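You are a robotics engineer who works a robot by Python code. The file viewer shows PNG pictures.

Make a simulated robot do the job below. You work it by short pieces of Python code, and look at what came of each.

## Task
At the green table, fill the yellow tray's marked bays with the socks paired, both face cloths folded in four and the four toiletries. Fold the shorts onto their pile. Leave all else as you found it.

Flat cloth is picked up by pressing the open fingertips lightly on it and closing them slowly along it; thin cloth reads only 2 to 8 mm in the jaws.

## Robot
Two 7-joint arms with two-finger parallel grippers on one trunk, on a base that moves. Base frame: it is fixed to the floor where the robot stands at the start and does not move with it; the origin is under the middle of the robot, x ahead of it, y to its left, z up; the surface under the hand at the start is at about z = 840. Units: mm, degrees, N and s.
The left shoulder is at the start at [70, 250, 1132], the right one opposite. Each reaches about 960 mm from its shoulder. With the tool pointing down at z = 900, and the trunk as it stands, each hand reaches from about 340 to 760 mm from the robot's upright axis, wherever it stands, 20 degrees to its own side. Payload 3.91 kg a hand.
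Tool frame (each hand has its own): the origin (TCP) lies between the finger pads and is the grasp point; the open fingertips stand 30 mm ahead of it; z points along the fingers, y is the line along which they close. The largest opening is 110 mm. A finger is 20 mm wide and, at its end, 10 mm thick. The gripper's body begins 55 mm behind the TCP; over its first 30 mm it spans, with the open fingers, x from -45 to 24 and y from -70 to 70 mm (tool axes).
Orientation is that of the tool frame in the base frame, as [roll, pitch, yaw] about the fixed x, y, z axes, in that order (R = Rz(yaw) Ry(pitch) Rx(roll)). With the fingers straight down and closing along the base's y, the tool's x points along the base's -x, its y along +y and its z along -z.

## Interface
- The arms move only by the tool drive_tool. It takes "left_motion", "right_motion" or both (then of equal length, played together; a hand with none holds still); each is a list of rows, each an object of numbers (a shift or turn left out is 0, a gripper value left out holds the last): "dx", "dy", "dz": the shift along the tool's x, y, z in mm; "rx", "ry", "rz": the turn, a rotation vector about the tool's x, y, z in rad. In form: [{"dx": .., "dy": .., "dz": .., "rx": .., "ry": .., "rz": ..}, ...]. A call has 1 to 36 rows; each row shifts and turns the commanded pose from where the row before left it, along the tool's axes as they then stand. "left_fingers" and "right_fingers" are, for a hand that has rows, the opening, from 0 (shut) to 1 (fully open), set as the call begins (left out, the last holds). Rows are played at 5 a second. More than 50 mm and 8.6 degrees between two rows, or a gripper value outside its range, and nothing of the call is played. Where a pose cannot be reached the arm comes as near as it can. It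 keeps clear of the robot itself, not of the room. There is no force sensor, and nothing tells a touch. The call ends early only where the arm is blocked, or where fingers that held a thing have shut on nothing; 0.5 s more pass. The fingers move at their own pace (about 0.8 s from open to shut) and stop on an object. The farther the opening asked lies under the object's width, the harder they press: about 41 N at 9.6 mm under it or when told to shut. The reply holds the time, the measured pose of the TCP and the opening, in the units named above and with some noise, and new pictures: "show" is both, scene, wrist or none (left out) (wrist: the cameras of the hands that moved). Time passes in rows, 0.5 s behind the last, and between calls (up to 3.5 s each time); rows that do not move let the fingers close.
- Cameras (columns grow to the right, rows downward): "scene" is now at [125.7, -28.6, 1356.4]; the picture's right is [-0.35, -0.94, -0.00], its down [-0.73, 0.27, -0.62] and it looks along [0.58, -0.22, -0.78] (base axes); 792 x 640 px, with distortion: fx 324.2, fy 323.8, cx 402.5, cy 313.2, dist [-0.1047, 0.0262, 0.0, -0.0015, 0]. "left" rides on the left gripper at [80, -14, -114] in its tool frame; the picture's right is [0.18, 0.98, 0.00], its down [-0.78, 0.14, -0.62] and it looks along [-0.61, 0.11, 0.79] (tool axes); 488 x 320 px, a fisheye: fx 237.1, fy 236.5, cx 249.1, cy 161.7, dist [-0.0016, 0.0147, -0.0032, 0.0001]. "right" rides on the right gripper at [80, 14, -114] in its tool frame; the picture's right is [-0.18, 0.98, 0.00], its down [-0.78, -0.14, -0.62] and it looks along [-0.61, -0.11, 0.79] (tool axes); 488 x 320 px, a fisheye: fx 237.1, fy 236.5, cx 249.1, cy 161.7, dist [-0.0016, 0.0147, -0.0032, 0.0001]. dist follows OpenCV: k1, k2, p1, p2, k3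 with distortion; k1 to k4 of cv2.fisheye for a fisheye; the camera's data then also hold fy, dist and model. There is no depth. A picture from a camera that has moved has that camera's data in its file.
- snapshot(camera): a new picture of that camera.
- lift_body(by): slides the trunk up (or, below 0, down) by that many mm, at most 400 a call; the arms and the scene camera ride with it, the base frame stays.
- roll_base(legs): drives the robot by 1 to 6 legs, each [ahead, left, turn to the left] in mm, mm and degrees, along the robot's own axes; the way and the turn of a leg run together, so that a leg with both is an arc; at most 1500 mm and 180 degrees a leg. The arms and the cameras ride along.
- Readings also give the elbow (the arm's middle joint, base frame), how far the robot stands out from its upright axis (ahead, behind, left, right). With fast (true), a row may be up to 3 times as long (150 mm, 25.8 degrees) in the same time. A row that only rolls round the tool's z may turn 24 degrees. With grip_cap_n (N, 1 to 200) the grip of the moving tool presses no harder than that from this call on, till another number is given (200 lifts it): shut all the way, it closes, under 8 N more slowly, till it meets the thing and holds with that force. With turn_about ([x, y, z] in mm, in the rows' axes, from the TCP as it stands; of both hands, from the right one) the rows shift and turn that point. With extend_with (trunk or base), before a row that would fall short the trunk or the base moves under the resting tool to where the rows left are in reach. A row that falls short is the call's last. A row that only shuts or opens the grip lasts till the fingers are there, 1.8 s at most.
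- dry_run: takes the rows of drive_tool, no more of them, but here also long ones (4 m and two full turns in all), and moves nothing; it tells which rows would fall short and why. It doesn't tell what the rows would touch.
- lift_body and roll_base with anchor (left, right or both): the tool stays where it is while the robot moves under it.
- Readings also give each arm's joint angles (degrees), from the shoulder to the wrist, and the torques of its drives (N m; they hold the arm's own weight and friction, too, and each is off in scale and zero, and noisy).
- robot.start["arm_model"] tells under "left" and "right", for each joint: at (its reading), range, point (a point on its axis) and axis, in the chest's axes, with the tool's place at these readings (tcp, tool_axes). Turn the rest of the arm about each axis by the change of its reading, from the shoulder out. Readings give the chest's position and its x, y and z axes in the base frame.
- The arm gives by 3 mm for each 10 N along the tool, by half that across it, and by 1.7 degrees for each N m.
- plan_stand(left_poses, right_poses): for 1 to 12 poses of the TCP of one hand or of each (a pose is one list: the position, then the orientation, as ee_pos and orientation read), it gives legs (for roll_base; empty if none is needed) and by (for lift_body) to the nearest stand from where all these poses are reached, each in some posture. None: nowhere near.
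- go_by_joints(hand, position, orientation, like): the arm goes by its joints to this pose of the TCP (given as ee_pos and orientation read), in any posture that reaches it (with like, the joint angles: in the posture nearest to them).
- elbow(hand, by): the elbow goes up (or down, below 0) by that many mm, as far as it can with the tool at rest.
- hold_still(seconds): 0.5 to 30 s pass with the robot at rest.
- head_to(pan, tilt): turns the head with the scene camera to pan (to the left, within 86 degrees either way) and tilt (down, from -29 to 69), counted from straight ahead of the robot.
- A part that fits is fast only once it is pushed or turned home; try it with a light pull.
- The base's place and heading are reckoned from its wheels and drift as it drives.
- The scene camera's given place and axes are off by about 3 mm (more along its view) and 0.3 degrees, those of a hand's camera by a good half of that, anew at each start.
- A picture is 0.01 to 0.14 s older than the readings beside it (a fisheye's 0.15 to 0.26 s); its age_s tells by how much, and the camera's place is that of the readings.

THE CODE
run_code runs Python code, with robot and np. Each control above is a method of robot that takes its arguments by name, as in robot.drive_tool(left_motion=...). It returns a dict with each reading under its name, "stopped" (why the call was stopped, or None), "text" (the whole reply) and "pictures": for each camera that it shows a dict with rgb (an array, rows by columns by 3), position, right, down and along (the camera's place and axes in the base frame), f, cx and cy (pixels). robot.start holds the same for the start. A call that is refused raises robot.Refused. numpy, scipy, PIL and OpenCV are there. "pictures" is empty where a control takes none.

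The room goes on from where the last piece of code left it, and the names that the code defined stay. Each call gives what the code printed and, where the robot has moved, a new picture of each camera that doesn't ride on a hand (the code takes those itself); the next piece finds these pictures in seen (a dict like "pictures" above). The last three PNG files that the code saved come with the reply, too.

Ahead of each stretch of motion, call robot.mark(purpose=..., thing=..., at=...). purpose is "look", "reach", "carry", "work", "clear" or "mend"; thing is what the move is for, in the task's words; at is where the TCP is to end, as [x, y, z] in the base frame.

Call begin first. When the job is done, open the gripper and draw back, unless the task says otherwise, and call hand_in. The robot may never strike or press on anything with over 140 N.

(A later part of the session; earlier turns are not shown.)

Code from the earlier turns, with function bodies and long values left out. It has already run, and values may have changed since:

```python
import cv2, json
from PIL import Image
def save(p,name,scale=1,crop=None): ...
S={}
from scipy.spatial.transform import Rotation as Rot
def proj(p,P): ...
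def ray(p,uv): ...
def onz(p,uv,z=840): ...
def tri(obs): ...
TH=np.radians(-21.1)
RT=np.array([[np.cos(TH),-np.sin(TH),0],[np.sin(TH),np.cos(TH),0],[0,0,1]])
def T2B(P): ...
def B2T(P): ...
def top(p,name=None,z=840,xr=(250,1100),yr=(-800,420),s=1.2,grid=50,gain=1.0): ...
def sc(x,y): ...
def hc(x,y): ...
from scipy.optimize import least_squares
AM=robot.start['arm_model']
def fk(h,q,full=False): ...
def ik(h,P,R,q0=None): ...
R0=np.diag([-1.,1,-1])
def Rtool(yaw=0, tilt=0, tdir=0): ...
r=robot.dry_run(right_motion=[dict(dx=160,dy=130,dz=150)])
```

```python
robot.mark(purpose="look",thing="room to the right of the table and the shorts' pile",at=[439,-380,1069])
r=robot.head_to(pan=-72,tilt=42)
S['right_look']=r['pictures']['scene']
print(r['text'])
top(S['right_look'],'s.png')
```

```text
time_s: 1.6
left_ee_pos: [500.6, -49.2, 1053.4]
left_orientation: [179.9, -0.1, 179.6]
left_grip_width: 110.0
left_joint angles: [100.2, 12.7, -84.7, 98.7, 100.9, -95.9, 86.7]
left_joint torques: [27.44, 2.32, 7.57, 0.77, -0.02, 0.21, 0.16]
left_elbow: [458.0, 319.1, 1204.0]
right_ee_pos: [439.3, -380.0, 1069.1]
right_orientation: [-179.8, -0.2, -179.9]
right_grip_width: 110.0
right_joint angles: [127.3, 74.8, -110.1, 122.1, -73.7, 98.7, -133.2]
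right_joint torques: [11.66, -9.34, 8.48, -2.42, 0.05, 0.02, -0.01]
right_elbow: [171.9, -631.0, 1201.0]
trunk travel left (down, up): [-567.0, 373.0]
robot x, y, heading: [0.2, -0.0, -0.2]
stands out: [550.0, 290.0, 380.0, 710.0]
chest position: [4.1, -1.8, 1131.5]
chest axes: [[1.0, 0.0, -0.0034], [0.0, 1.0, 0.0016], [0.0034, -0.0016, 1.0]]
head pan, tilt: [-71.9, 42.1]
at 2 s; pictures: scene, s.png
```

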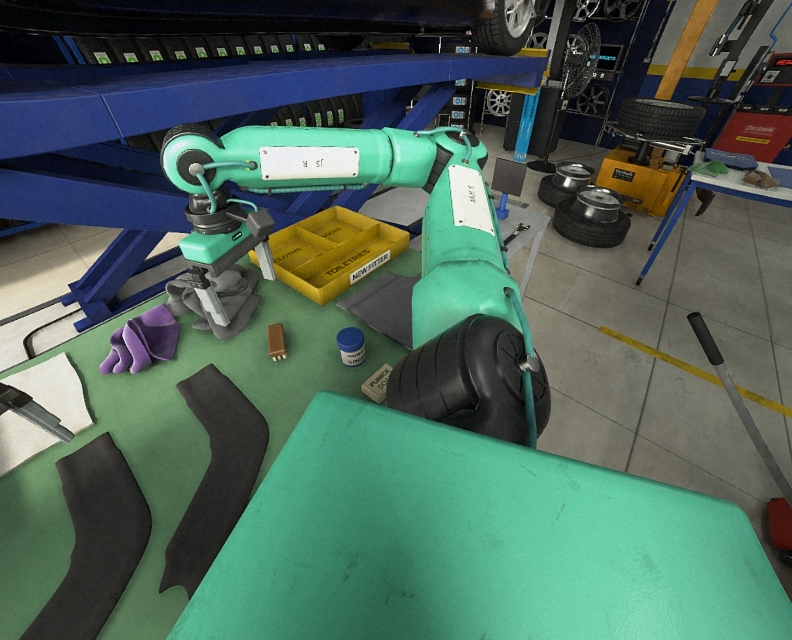

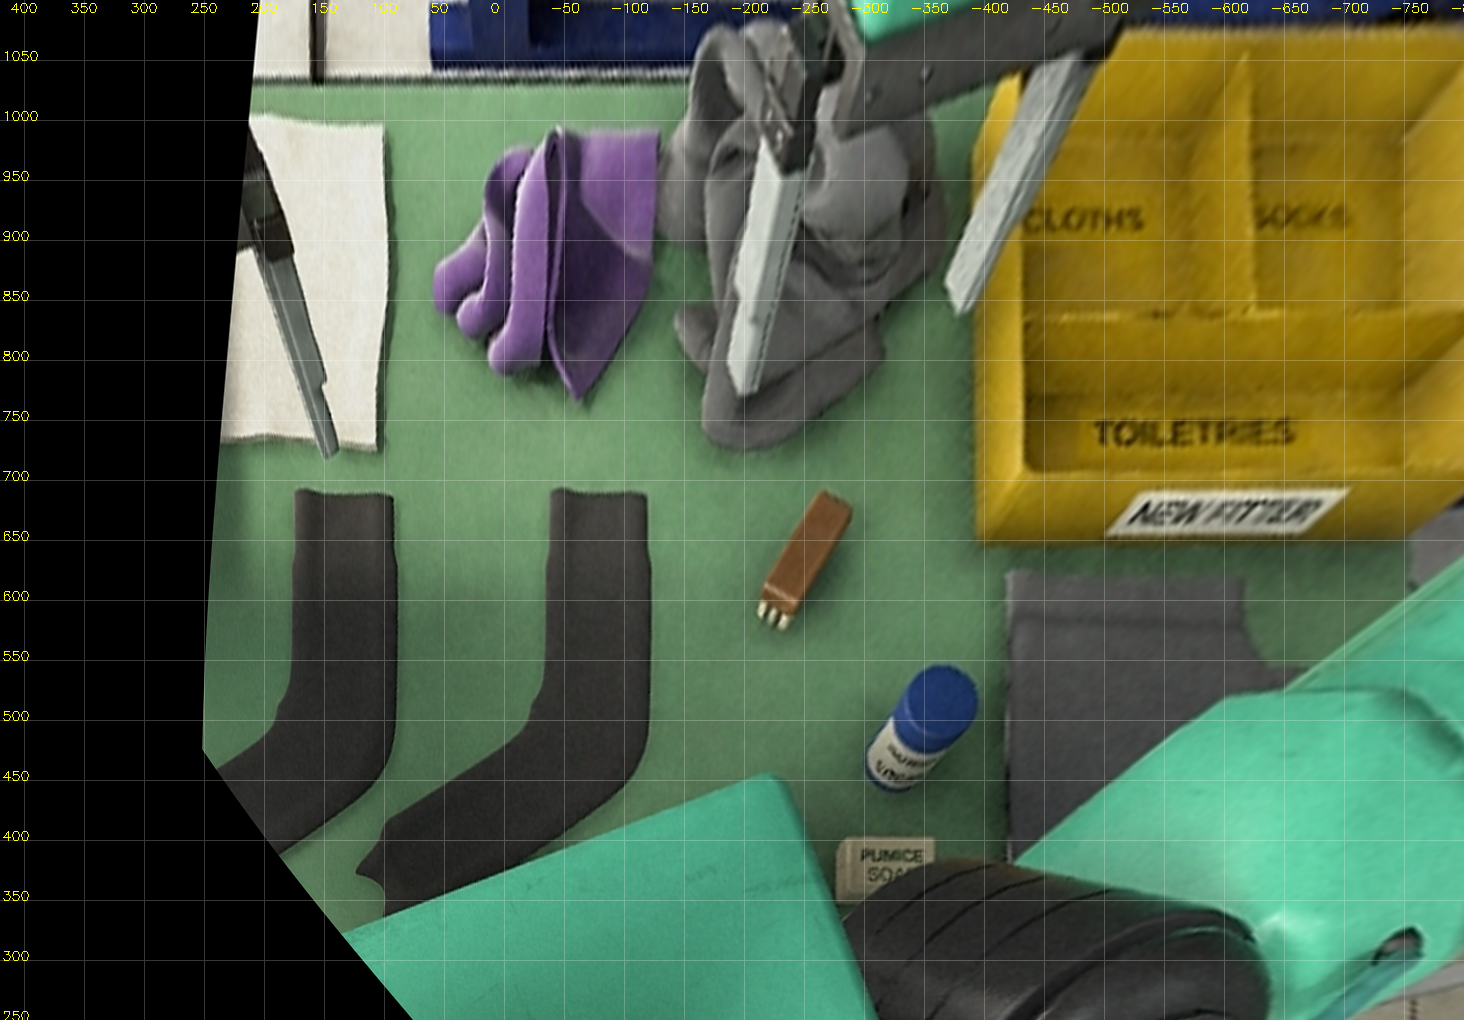

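```python
p=S['right_look']
print('stand',B2T(onz(p,[(503,213)],840)),'jack',B2T(onz(p,[(783,525)],100)),B2T(onz(p,[(693,315)],800)),B2T(onz(p,[(693,315)],1000)))
print('platform top edge',B2T(onz(p,[(102,93),(400,63)],1290)))
robot.mark(purpose="reach",thing="socks (face the green table)",at=[449,-226,1153])
r=robot.roll_base(legs=[[0,0,-20.9]])
r=robot.lift_body(by=100)
r=robot.head_to(pan=0,tilt=55)
print(r['text']); last=r
S['a']=r['pictures']['scene']
top(S['a'],'s.png')
```

```text
stand [[  535.47774371 -1184.85090966   840.        ]] jack [[ -803.9779606  -1124.28369182   100.        ]] [[ -141.1060183  -1050.54694225   800.        ]] [[ -54.75186134 -698.0521659  1000.        ]]
platform top edge [[ 1179.28001848  -263.91424807  1290.        ]
 [ 1120.08547885 -1278.6276083   1290.        ]]
time_s: 6.8
left_ee_pos: [452.4, -220.9, 1153.2]
left_orientation: [179.9, -0.1, 159.2]
left_grip_width: 110.0
left_joint angles: [100.2, 12.8, -84.7, 98.8, 101.0, -95.9, 86.7]
left_joint torques: [27.51, 2.3, 7.88, 0.46, -0.06, 0.2, 0.12]
left_elbow: [541.1, 139.0, 1303.9]
right_ee_pos: [278.8, -509.6, 1168.9]
right_orientation: [-179.8, -0.2, 159.6]
right_grip_width: 110.0
right_joint angles: [127.2, 74.8, -110.1, 122.2, -73.7, 98.7, -133.1]
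right_joint torques: [11.7, -9.23, 8.41, -2.29, 0.06, 0.06, -0.01]
right_elbow: [-60.0, -651.0, 1301.0]
trunk travel left (down, up): [-667.0, 273.0]
robot x, y, heading: [0.7, -0.9, -20.8]
stands out: [550.0, 290.0, 380.0, 710.0]
chest position: [3.4, -3.4, 1231.6]
chest axes: [[0.9368, -0.35, -0.0035], [0.35, 0.9368, 0.0016], [0.0027, -0.0027, 1.0]]
head pan, tilt: [-0.1, 55.0]
at 7 s; pictures: scene, s.png
```

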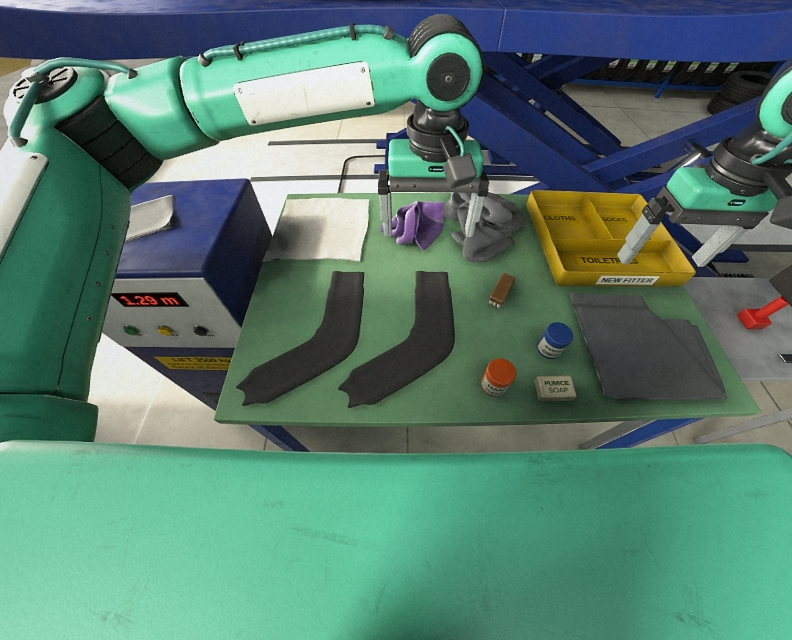

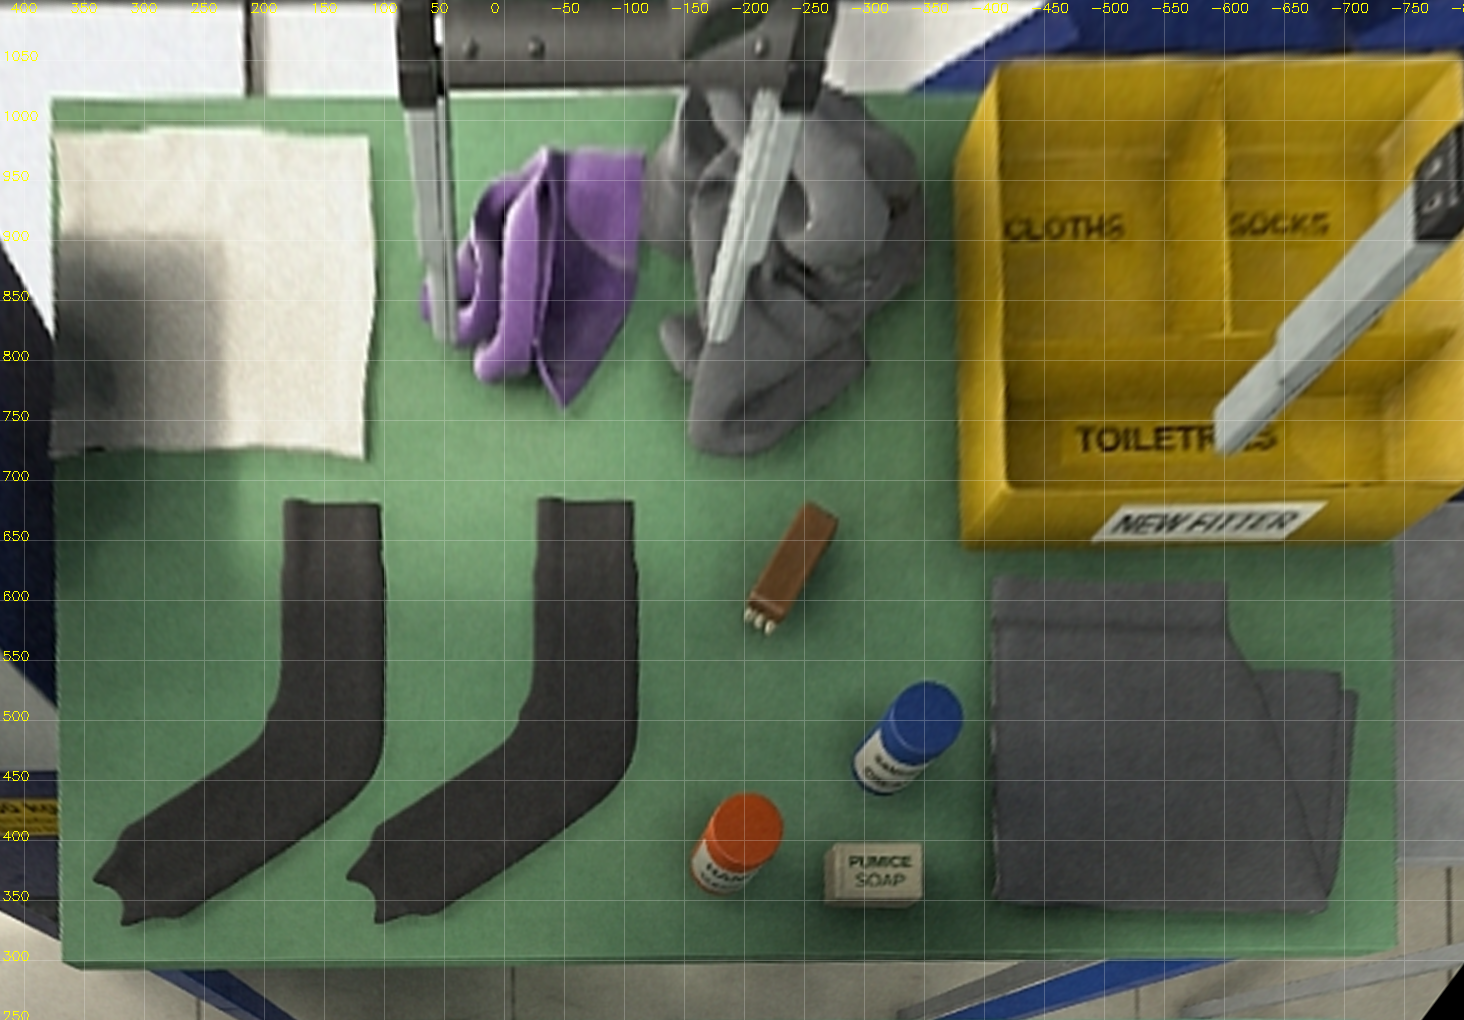

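```python
from scipy.interpolate import PchipInterpolator
from scipy.spatial.transform import Slerp
H=['left','right']
cmd={}
def meas(h,r=None):
    r=r or last
    return B2T(r[h+'_ee_pos']), RT.T@Rot.from_euler('xyz',r[h+'_orientation'],degrees=True).as_matrix()
def yaw_of(R):
    y=R[:,1]; return np.degrees(np.arctan2(-y[0],y[1]))
def sync(hs=H):
    for h in hs: cmd[h]=meas(h)
sync()
def W(u,v,z,yaw=0,tilt=0,tdir=0): return (np.array([u,v,z],float),Rtool(yaw,tilt,tdir))
def dense(start,wps,N=60):
    pts=[start]+list(wps); P=np.array([p[0] for p in pts]); t=np.arange(len(pts))
    tt=np.linspace(0,len(pts)-1,N*(len(pts)-1)+1)
    return t,tt,P,Rot.from_matrix(np.array([p[1] for p in pts]))
def plan(ways,step=40,ang=7.5,smooth=True,ease=True):
    # ways: {hand:[poses]} equal counts; returns per-row poses
    D={};n=len(next(iter(ways.values())))
    seg=np.zeros(n)
    for h,w in ways.items():
        assert len(w)==n
        pts=[cmd[h]]+list(w)
        for i in range(n):
            seg[i]=max(seg[i],np.linalg.norm(pts[i+1][0]-pts[i][0])/step,np.degrees(Rot.from_matrix(pts[i+1][1]@pts[i][1].T).magnitude())/ang,1e-3)
    t=np.r_[0,np.cumsum(seg)]; tt=np.linspace(0,t[-1],600); ds=np.zeros(599)
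    for h,w in ways.items():
        pts=[cmd[h]]+list(w); P=np.array([p[0] for p in pts])
        f=PchipInterpolator(t,P) if (smooth and n>1) else (lambda x,P=P: np.stack([np.interp(x,t,P[:,k]) for k in range(3)],-1))
        g=Slerp(t,Rot.from_matrix(np.array([p[1] for p in pts])))
        D[h]=(f,g); Q=f(tt); G=g(tt)
        ds=np.maximum(ds,np.maximum(np.linalg.norm(np.diff(Q,axis=0),axis=1)/step,np.degrees((G[1:]*G[:-1].inv()).magnitude())/ang))
    s=np.r_[0,np.cumsum(ds+1e-9)]; L=s[-1]
    if ease and L>2:
        m=int(np.ceil(L+1)); w=np.ones(m); w[0]=w[-1]=.5
    else: m=max(1,int(np.ceil(L))); w=np.ones(m)
    ti=np.clip(np.interp(np.cumsum(w)/w.sum()*L,s,tt),0,t[-1])
    return {h:list(zip(D[h][0](ti),D[h][1](ti).as_matrix())) for h in ways}
def torows(start,poses):
    rows=[];p,R=start
    for q,Q in poses:
        d=R.T@(q-p); rv=Rot.from_matrix(R.T@Q).as_rotvec()
        rows.append(dict(zip(['dx','dy','dz','rx','ry','rz'],[float(x) for x in np.r_[d,rv]]))); p,R=q,Q
    return rows
def status():
    for h in H:
        p,R=meas(h); print(h,'pos',p.round(1),'yaw %.1f'%yaw_of(R),'z-axis',R[:,2].round(2),'err',(p-cmd[h][0]).round(1),'grip',last[h+'_grip_width'],'q',np.round(last[h+'_joint angles']).astype(int).tolist(),'elbow',B2T(last[h+'_elbow']).round())
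def play(ps,lf=None,rf=None,dry=False,quiet=False,**kw):
    global last
    n=len(next(iter(ps.values())))
    if dry:
        k=max(1,int(np.ceil(n/36))); idx=list(range(n-1,-1,-k))[::-1]
        r=robot.dry_run(**{h+'_motion':torows(cmd[h],[ps[h][i] for i in idx]) for h in ps}); print(n,'rows:',r['text']); return 'every row is in reach' in r['text']
    for i in range(0,n,36):
        a={h+'_motion':torows(cmd[h],ps[h][i:i+36]) for h in ps}
        if lf is not None and 'left' in ps: a['left_fingers']=lf/110
        if rf is not None and 'right' in ps: a['right_fingers']=rf/110
        last=robot.drive_tool(**a,**kw)
        for h in ps: cmd[h]=ps[h][i:i+36][-1]
        if last['stopped'] or 'short' in last['text']:
            print('STOPPED',last['stopped'],[l for l in last['text'].split('\n') if 'short' in l]); sync(list(ps)); status(); raise RuntimeError('stopped')
    if not quiet: status()
    return last
def go(L=None,R=None,step=40,ang=7.5,smooth=True,ease=True,**kw):
    ways={}
    if L is not None: ways['left']=L
    if R is not None: ways['right']=R
    return play(plan(ways,step,ang,smooth,ease),**kw)
def hold(hs,n=1,**kw): return play({h:[cmd[h]]*n for h in hs},**kw)
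def sh(h,du=0,dv=0,dz=0): return (cmd[h][0]+[du,dv,dz],cmd[h][1])
def mark(purpose,thing,p): robot.mark(purpose=purpose,thing=thing,at=[float(x) for x in T2B(p[0] if isinstance(p,tuple) else p)])
def snap(c): return robot.snapshot(camera=c)['pictures'][c]
def force(h,r=None):
    r=r or last
    q=np.array(r[h+'_joint angles']);p0,_=fk(h,q)
    return np.array([(fk(h,q+np.eye(7)[i]*.1)[0]-p0)/np.radians(.1)/1000 for i in range(7)])
status()
go(L=[W(400,230,1000,25),W(385,278,900,32)],R=[W(600,40,1020,-70),W(642,140,900,-90)],dry=True)
top(S['a'],'s.png',xr=(290,720),yr=(-150,380),s=2.6,z=843,gain=1.5)
top(S['a'],'r.png',xr=(290,720),yr=(-780,-130),s=2.2,z=843,gain=1.3)
print(B2T(onz(S['a'],[(755,320)],840)))
```

```text
left pos [ 501.6  -43.2 1153.2] yaw 0.3 z-axis [-0.  0. -1.] err [0. 0. 0.] grip 110.0 q [100, 13, -85, 99, 101, -96, 87] elbow [ 455.  324. 1304.]
right pos [ 443.6 -375.1 1168.9] yaw 0.7 z-axis [-0. -0. -1.] err [0. 0. 0.] grip 110.0 q [127, 75, -110, 122, -74, 99, -133] elbow [ 178. -629. 1301.]
17 rows: every row is in reach
[[ 539.95191179 -882.93518318  840.        ]]
at 7 s; pictures: scene, s.png, r.png
```

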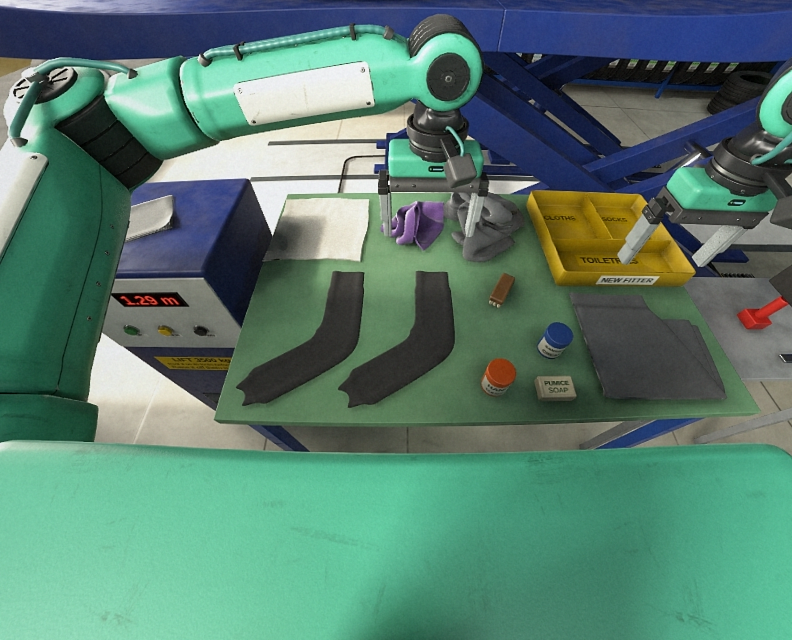

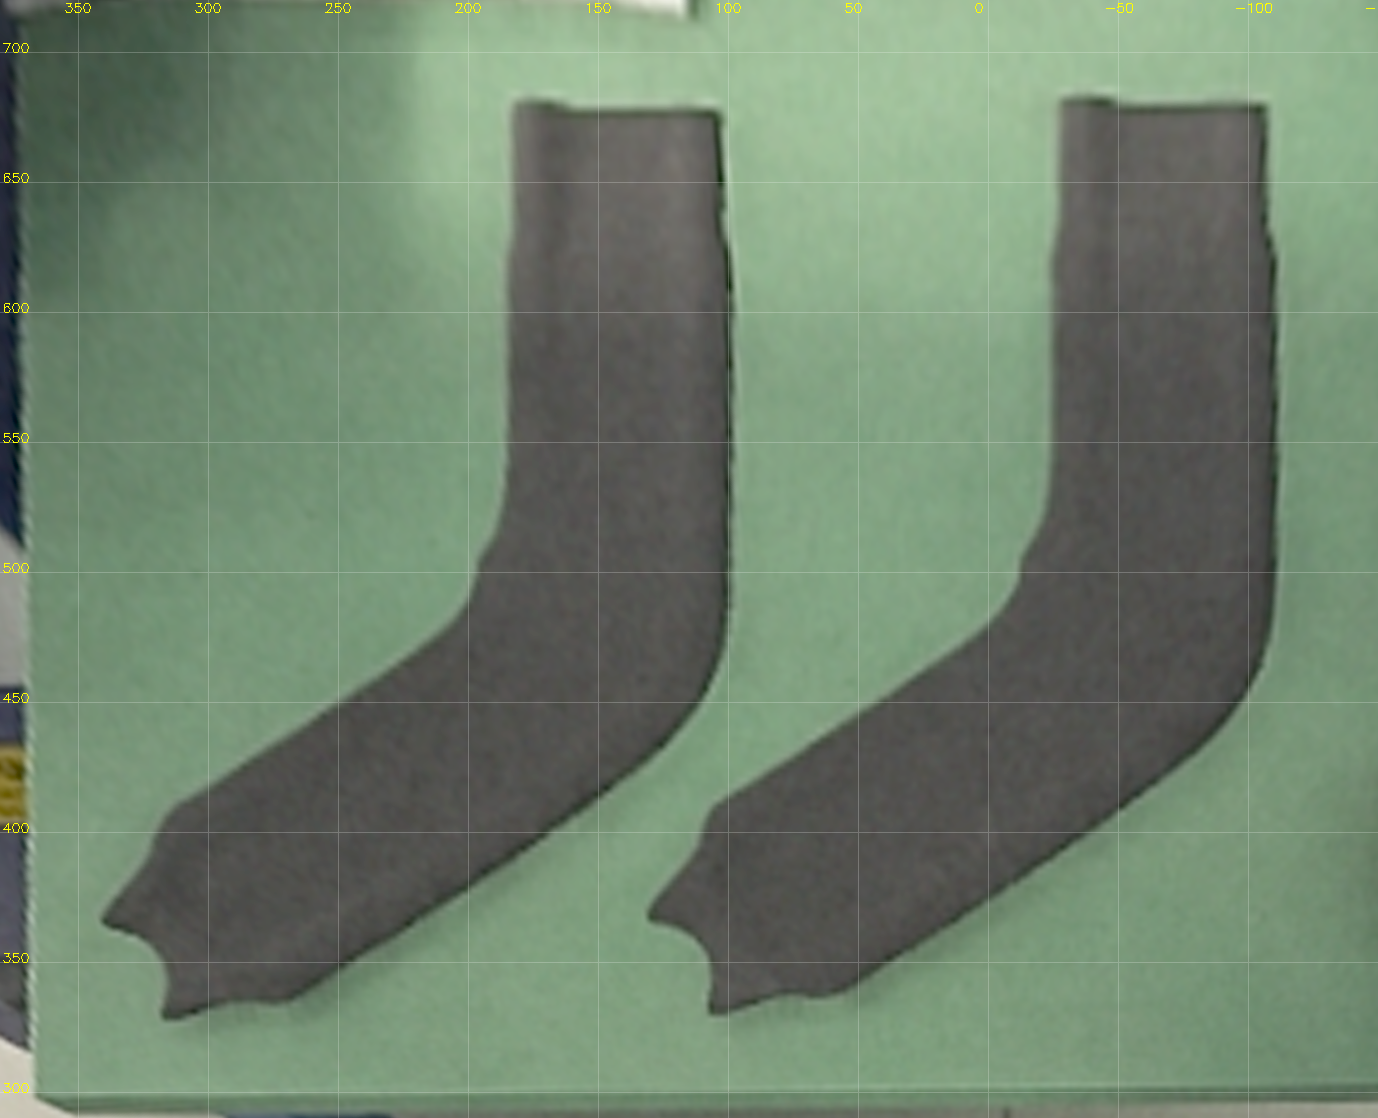

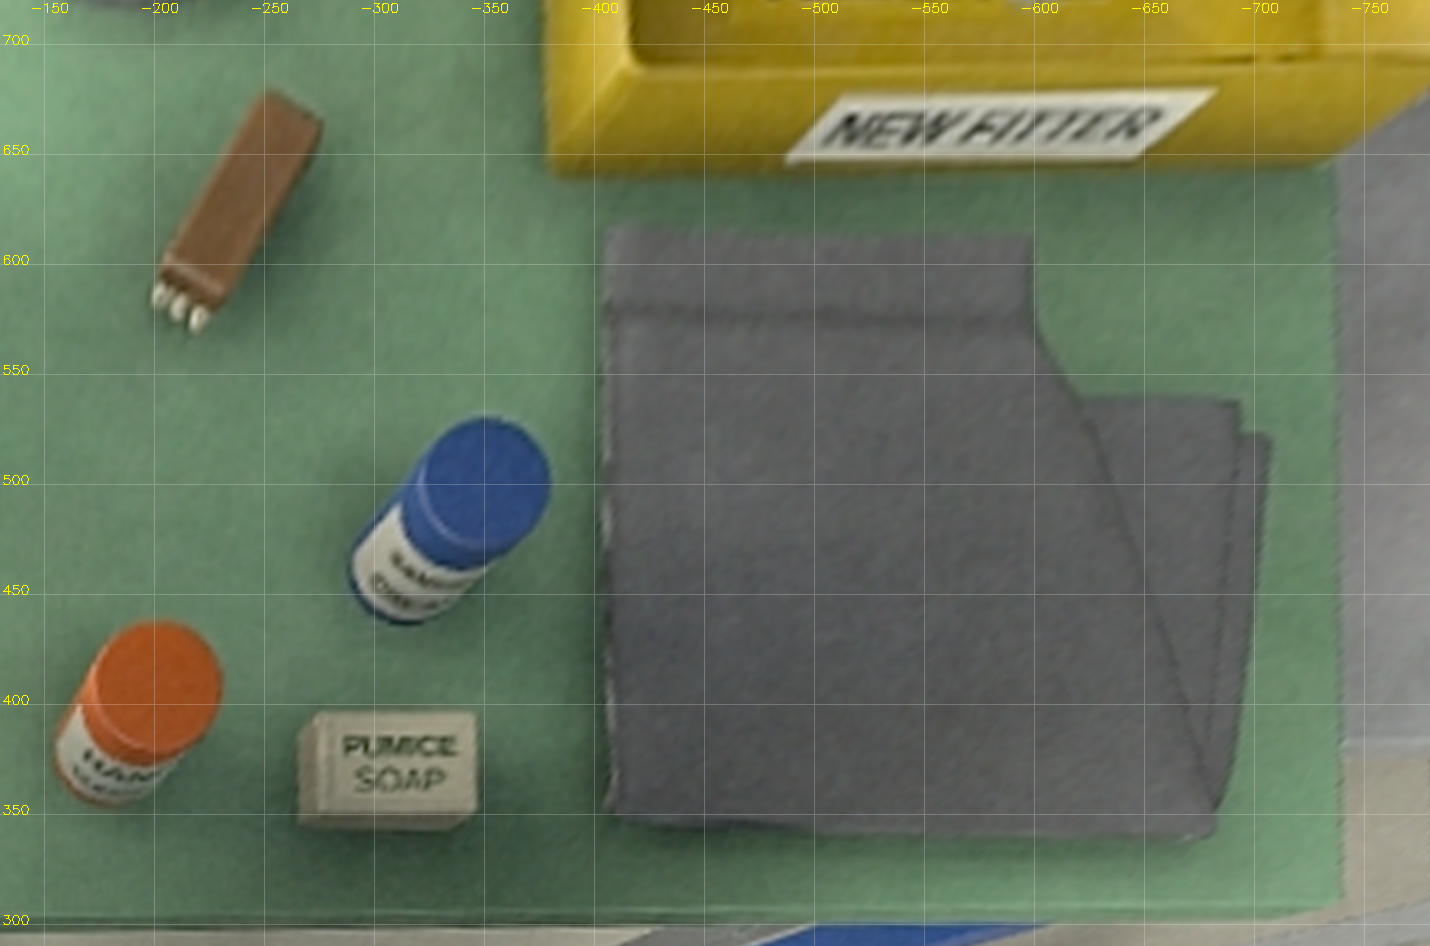

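```python
mark('reach','left sock (toe and cuff)',[384,277,890])
go(L=[W(400,230,1000,25),W(384,277,890,32)],R=[W(600,40,1020,-70),W(640,142,890,-90)],lf=46,rf=46,step=45)
for c in ['left','right','scene']: S[c+'1']=snap(c)
save(S['left1'],'l.png',2.5);save(S['right1'],'r.png',2.5)
a=top(S['left1'],xr=(280,500),yr=(150,400),s=2.5,z=843,gain=1.5);b=top(S['right1'],xr=(540,760),yr=(0,250),s=2.5,z=843,gain=1.5)
save(np.hstack([a,b]),'s.png')
print(last['left_joint torques'],last['right_joint torques'])
```

```text
left pos [383.4 278.2 890.5] yaw 32.1 z-axis [-0. -0. -1.] err [-0.6  1.2  0.5] grip 45.6 q [74, 65, -101, 133, 67, -76, 102] elbow [ 242.  608. 1178.]
right pos [639.  143.  891.7] yaw -89.9 z-axis [-0. -0. -1.] err [-1.   1.   1.7] grip 45.6 q [90, -11, -119, 55, -72, 67, -27] elbow [ 462. -154. 1225.]
[16.59, 4.54, 5.53, 4.73, -0.05, 0.21, 0.05] [26.93, 0.93, 6.81, -2.94, -0.04, -0.08, -0.02]
at 11 s; pictures: scene, l.png, r.png, s.png
```

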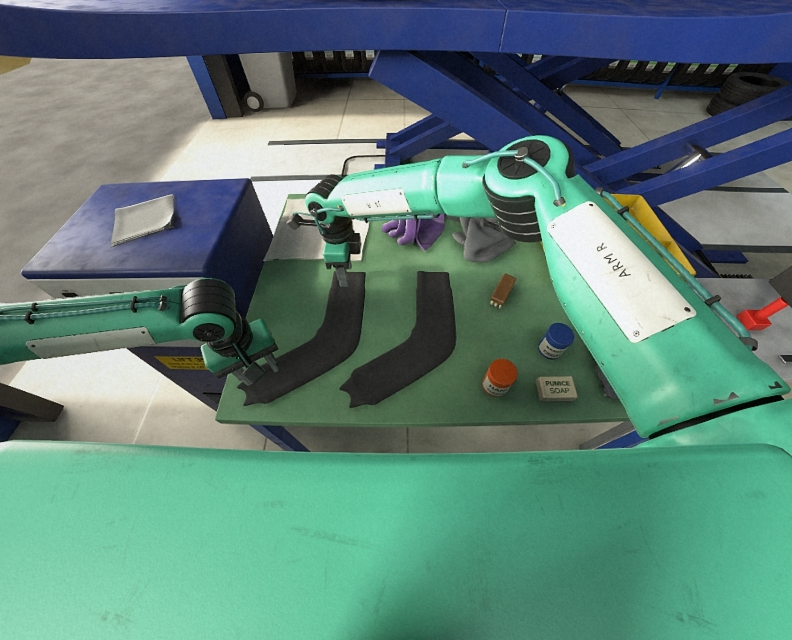

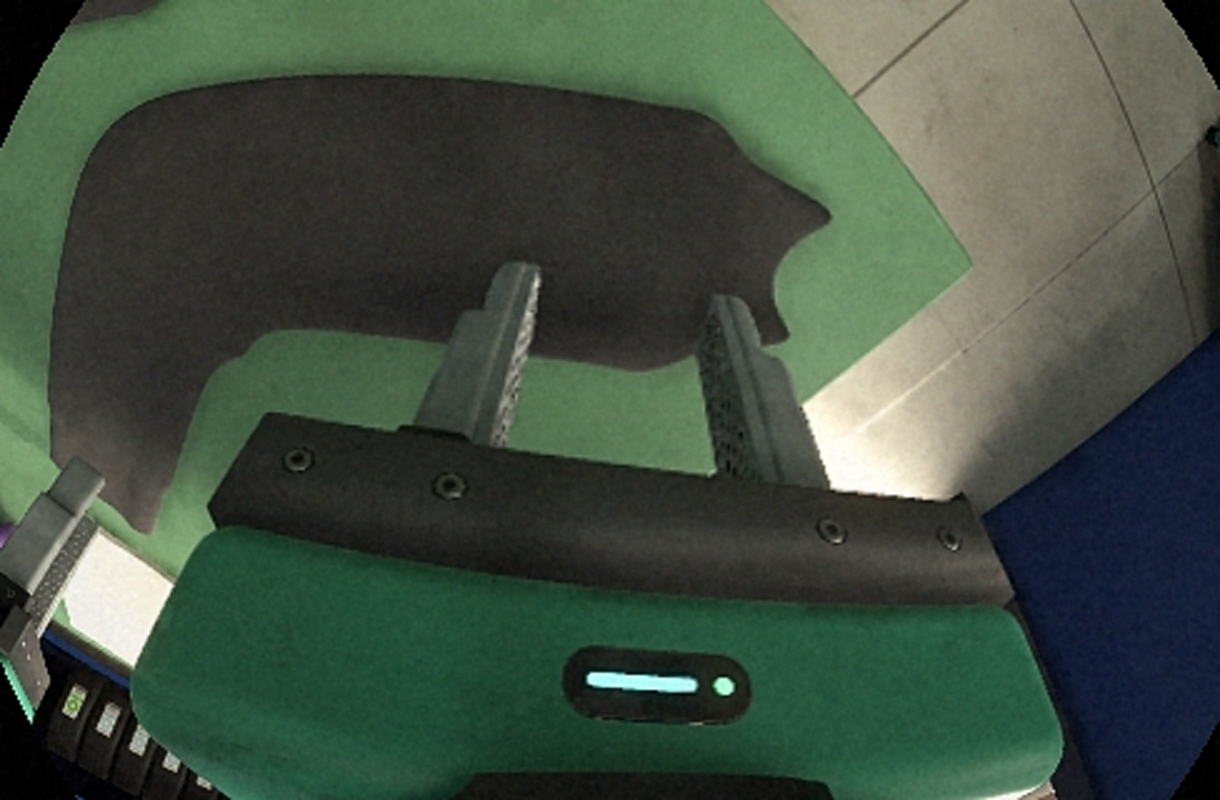

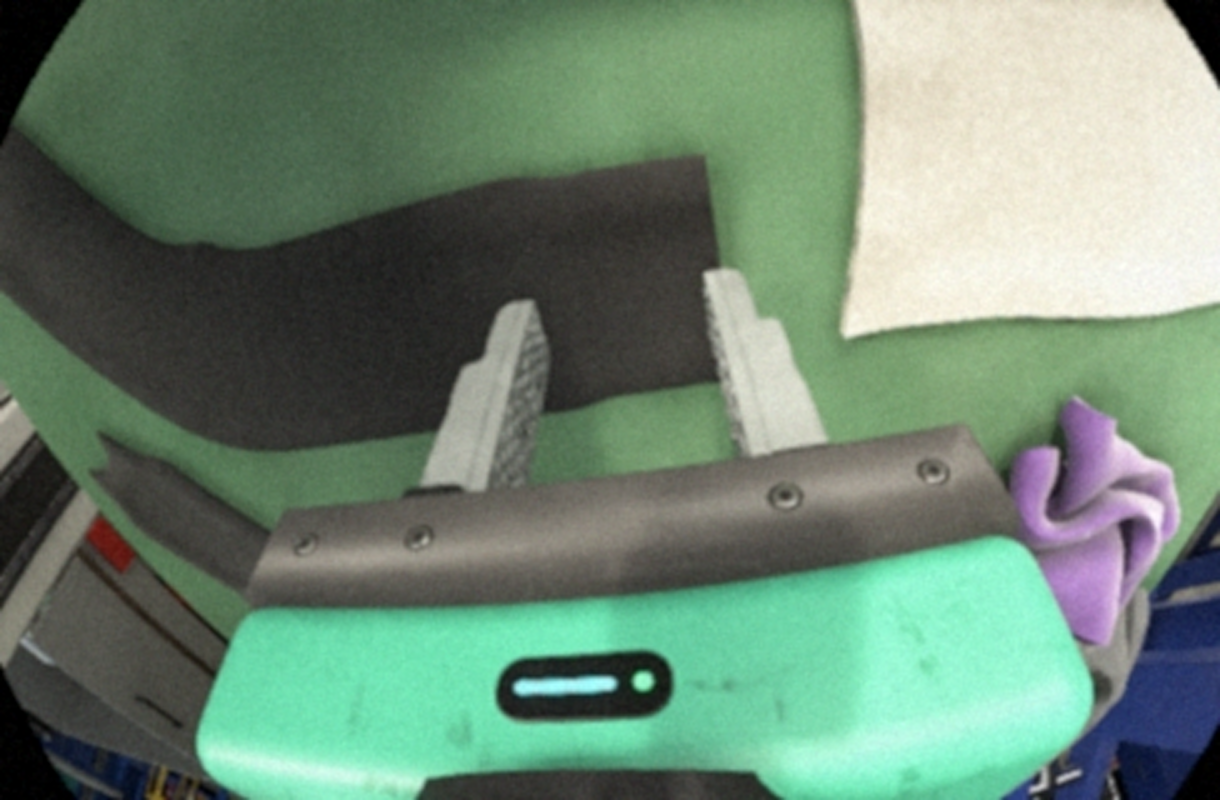

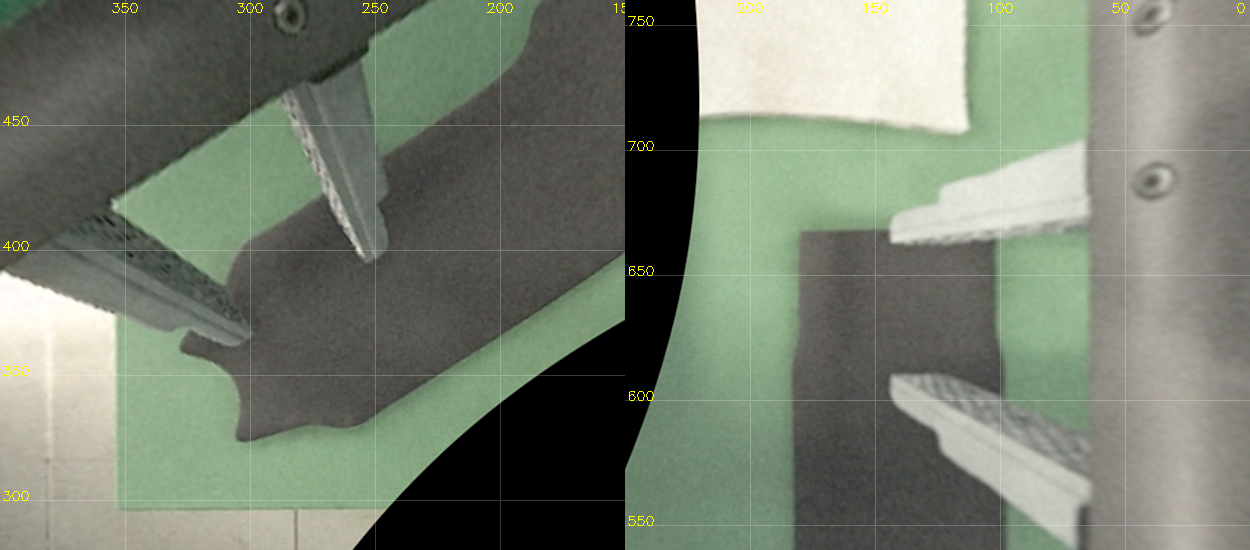

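```python
def Fz(h,r,r0):
    J=force(h,r); dt=np.array(r[h+'_joint torques'])-np.array(r0[h+'_joint torques'])
    return -np.linalg.lstsq(J[:6],dt[:6],rcond=None)[0]
mark('reach','left sock (toe and cuff)',[383,267,871])
go(L=[W(383,267,877,32)],R=[W(631,141,877,-90)],step=12,quiet=True)
r0=last
for z in [877,874,872]:
    if z<877: go(L=[W(383,267,z,32)],R=[W(631,141,z,-90)],quiet=True)
    print(z,[(meas(h)[0].round(1).tolist(),Fz(h,last,r0).round(1).tolist()) for h in H])
a=snap('left');b=snap('right');save(np.hstack([a['rgb'],b['rgb']]),'l.png',1.6)
```

```text
877 [([382.0, 267.9, 877.2], [-0.0, -0.0, -0.0]), ([629.9, 142.0, 878.4], [-0.0, -0.0, -0.0])]
874 [([382.8, 268.1, 874.3], [1.1, 1.4, 0.3]), ([630.7, 141.6, 875.6], [0.6, 0.1, 0.4])]
872 [([382.3, 267.9, 872.7], [1.4, 1.5, 1.8]), ([630.8, 141.6, 873.9], [0.8, 0.2, -0.1])]
at 13 s; pictures: scene, l.png
```

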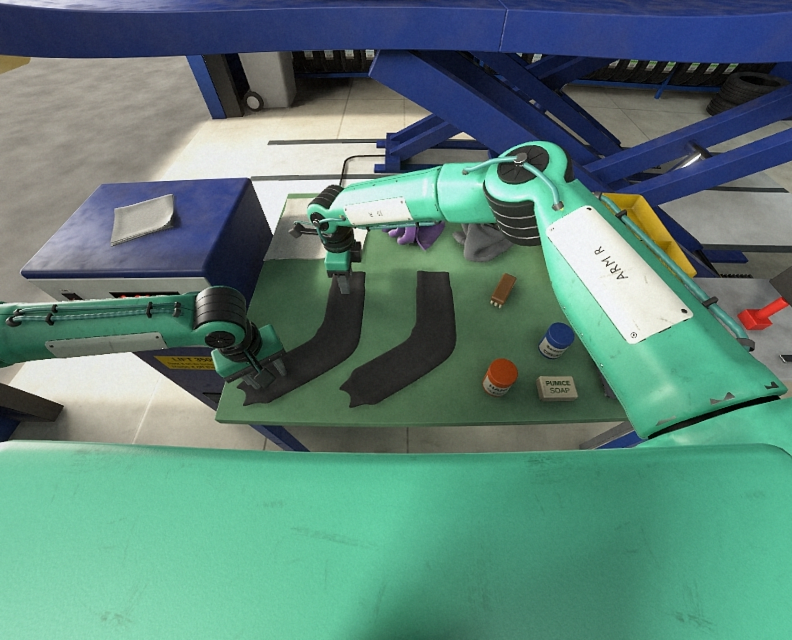

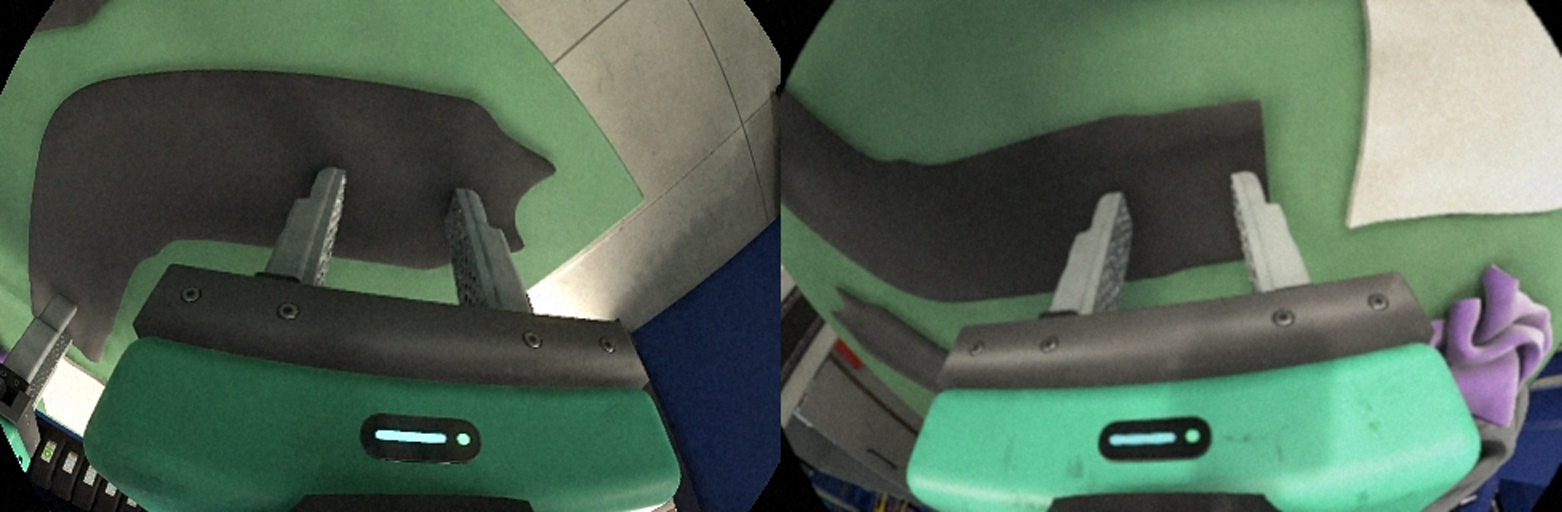

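```python
for zl,zr in [(870,869)]:
    go(L=[W(383,267,zl,32)],R=[W(631,141,zr,-90)],quiet=True)
    print(zl,zr,[(meas(h)[0].round(1).tolist(),Fz(h,last,r0).round(1).tolist()) for h in H])
```

```text
870 869 [([382.9, 267.6, 870.6], [-0.1, 2.0, 2.8]), ([630.8, 141.8, 871.1], [1.4, 1.0, -0.3])]
at 14 s; pictures: scene
```

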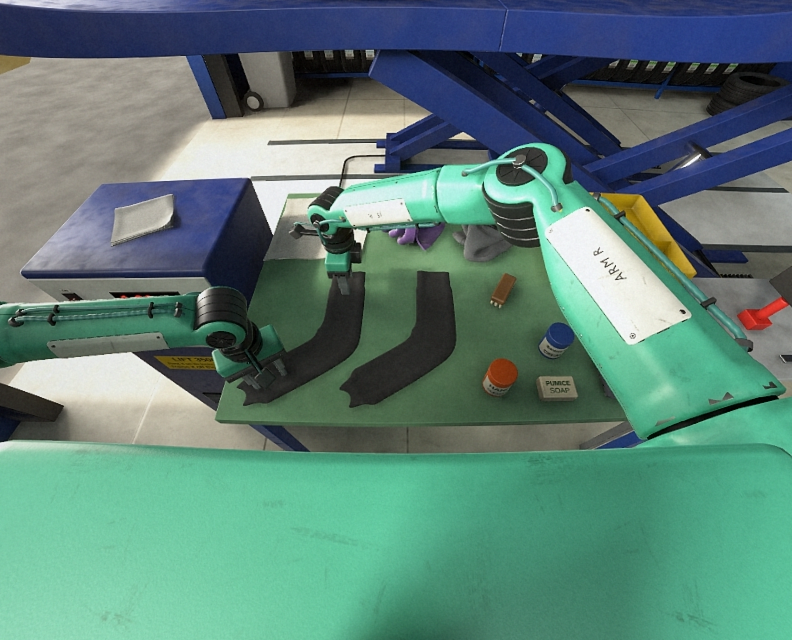

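```python
for zl,zr in [(868,866)]:
    go(L=[W(383,267,zl,32)],R=[W(631,141,zr,-90)],quiet=True)
    print(zl,zr,[(meas(h)[0].round(1).tolist(),Fz(h,last,r0).round(1).tolist()) for h in H])
a=snap('left');b=snap('right');save(np.hstack([a['rgb'],b['rgb']]),'l.png',1.6)
```

```text
868 866 [([382.4, 268.5, 869.2], [1.5, 2.6, 3.7]), ([630.7, 141.7, 870.4], [-0.4, -0.6, 5.8])]
at 14 s; pictures: scene, l.png
```

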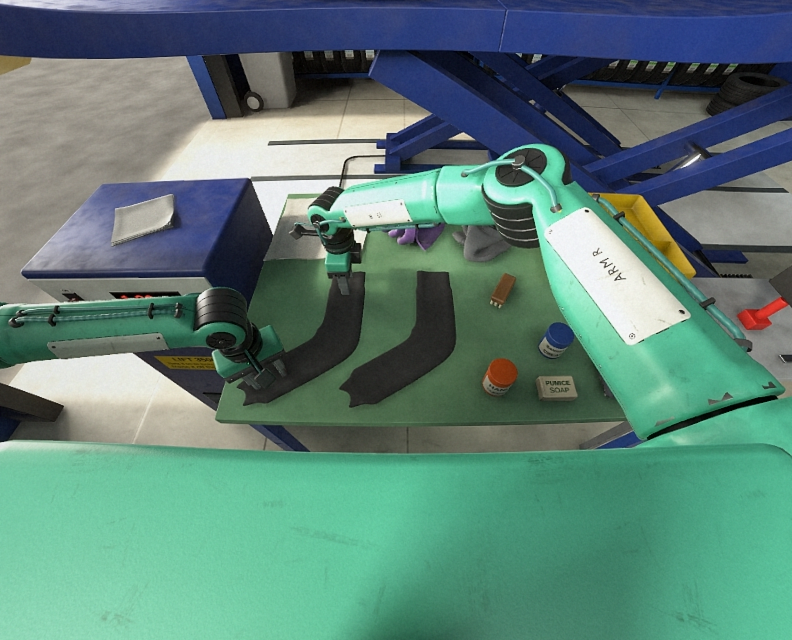

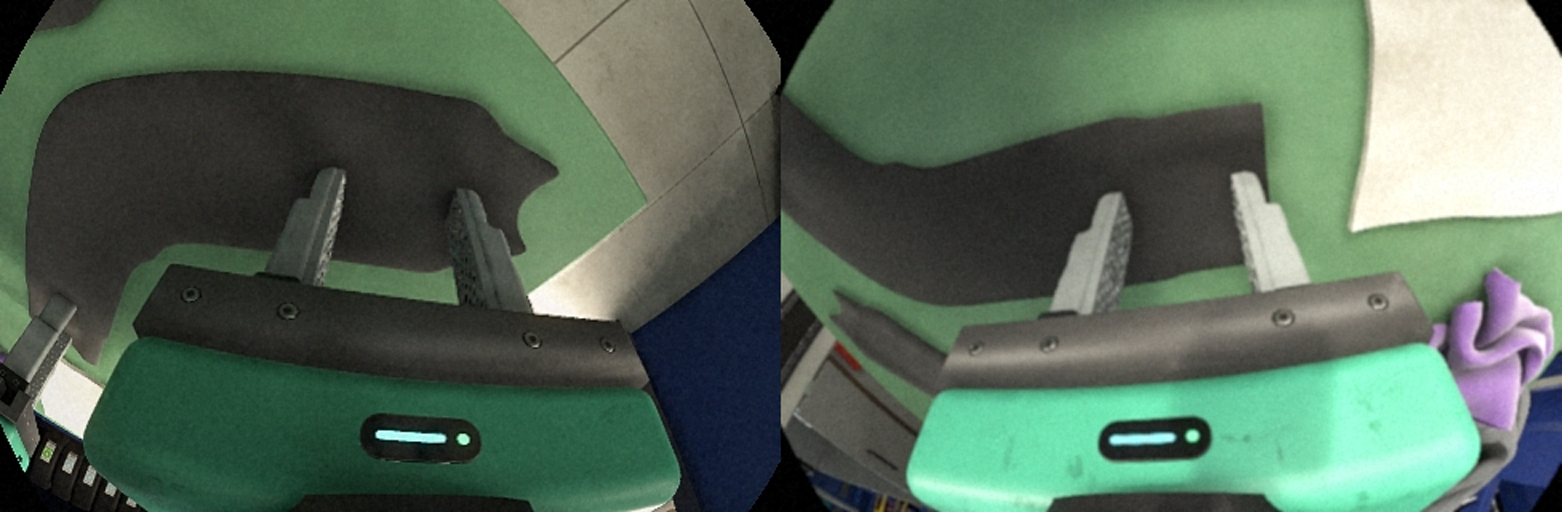

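```python
mark('reach','left sock (pinch)',[383,267,869])
t0=last['time_s']
hold(H,1,lf=0,rf=0,grip_cap_n=7); print(last['time_s']-t0)
a=snap('left');b=snap('right');save(np.hstack([a['rgb'],b['rgb']]),'l.png',1.6)
```

```text
left pos [382.7 268.2 869.3] yaw 32.1 z-axis [ 0. -0. -1.] err [-0.3  1.2  1.3] grip 4.8 q [73, 63, -104, 131, 64, -74, 105] elbow [ 255.  599. 1169.]
right pos [630.  142.  870.4] yaw -90.1 z-axis [ 0.  0. -1.] err [-1.   1.   4.4] grip 3.9 q [89, -10, -120, 57, -74, 64, -26] elbow [ 462. -156. 1215.]
3.9999999999999982
at 18 s; pictures: scene, l.png
```

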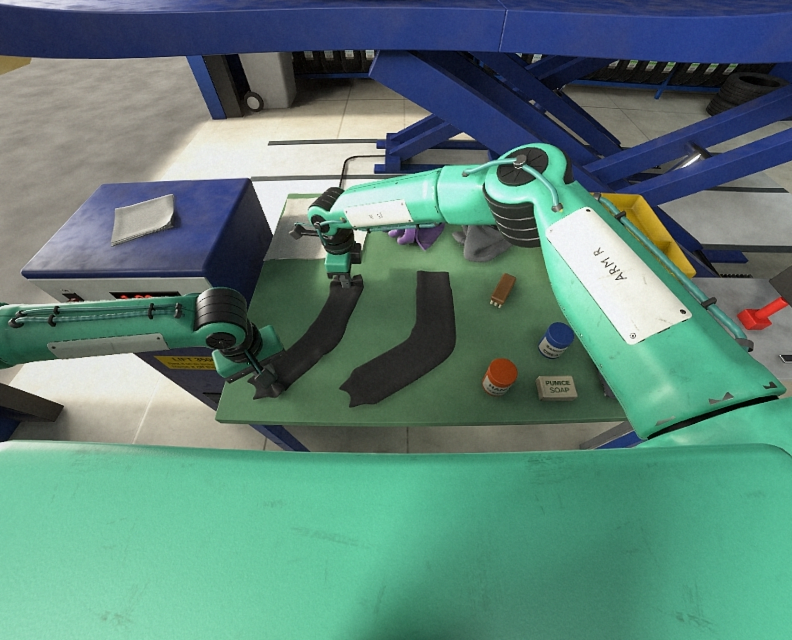

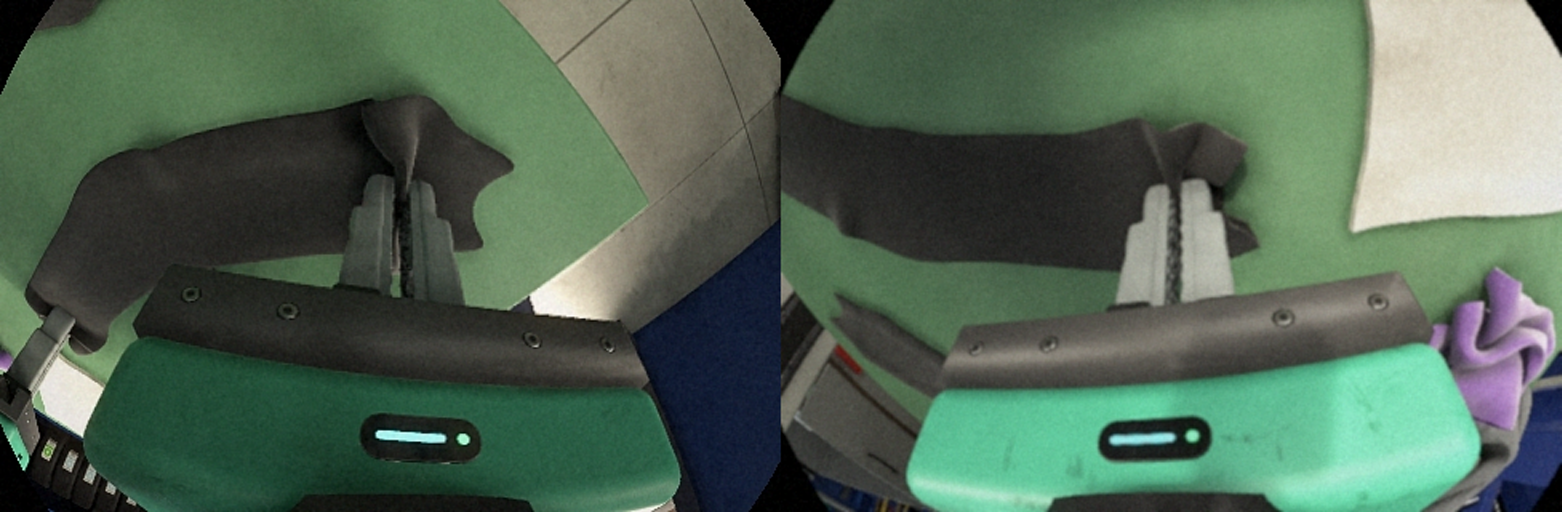

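```python
mark('carry','left sock onto the right sock',[365,-22,975])
go(L=[W(392,240,940,32),W(385,130,985,32),W(365,-22,975,32)],R=[W(614,130,940,-90),W(601,22,985,-90),W(581,-130,975,-90)],step=30,grip_cap_n=25)
for c in ['left','right','scene']: S[c]=snap(c)
save(np.hstack([S['left']['rgb'],S['right']['rgb']]),'l.png',1.6)
save(S['scene'],'s.png',3.5,(250,200,600,440))
```

```text
left pos [363.8 -21.8 975.6] yaw 32.2 z-axis [ 0. -0. -1.] err [-1.2  0.2  0.6] grip 4.2 q [82, 15, -94, 123, 80, -89, 140] elbow [ 454.  337. 1175.]
right pos [ 580.2 -129.3  977. ] yaw -90.0 z-axis [ 0. -0. -1.] err [-0.8  0.7  2. ] grip 3.3 q [109, 28, -125, 101, -78, 63, -24] elbow [ 420. -421. 1336.]
at 22 s; pictures: scene, l.png, s.png
```

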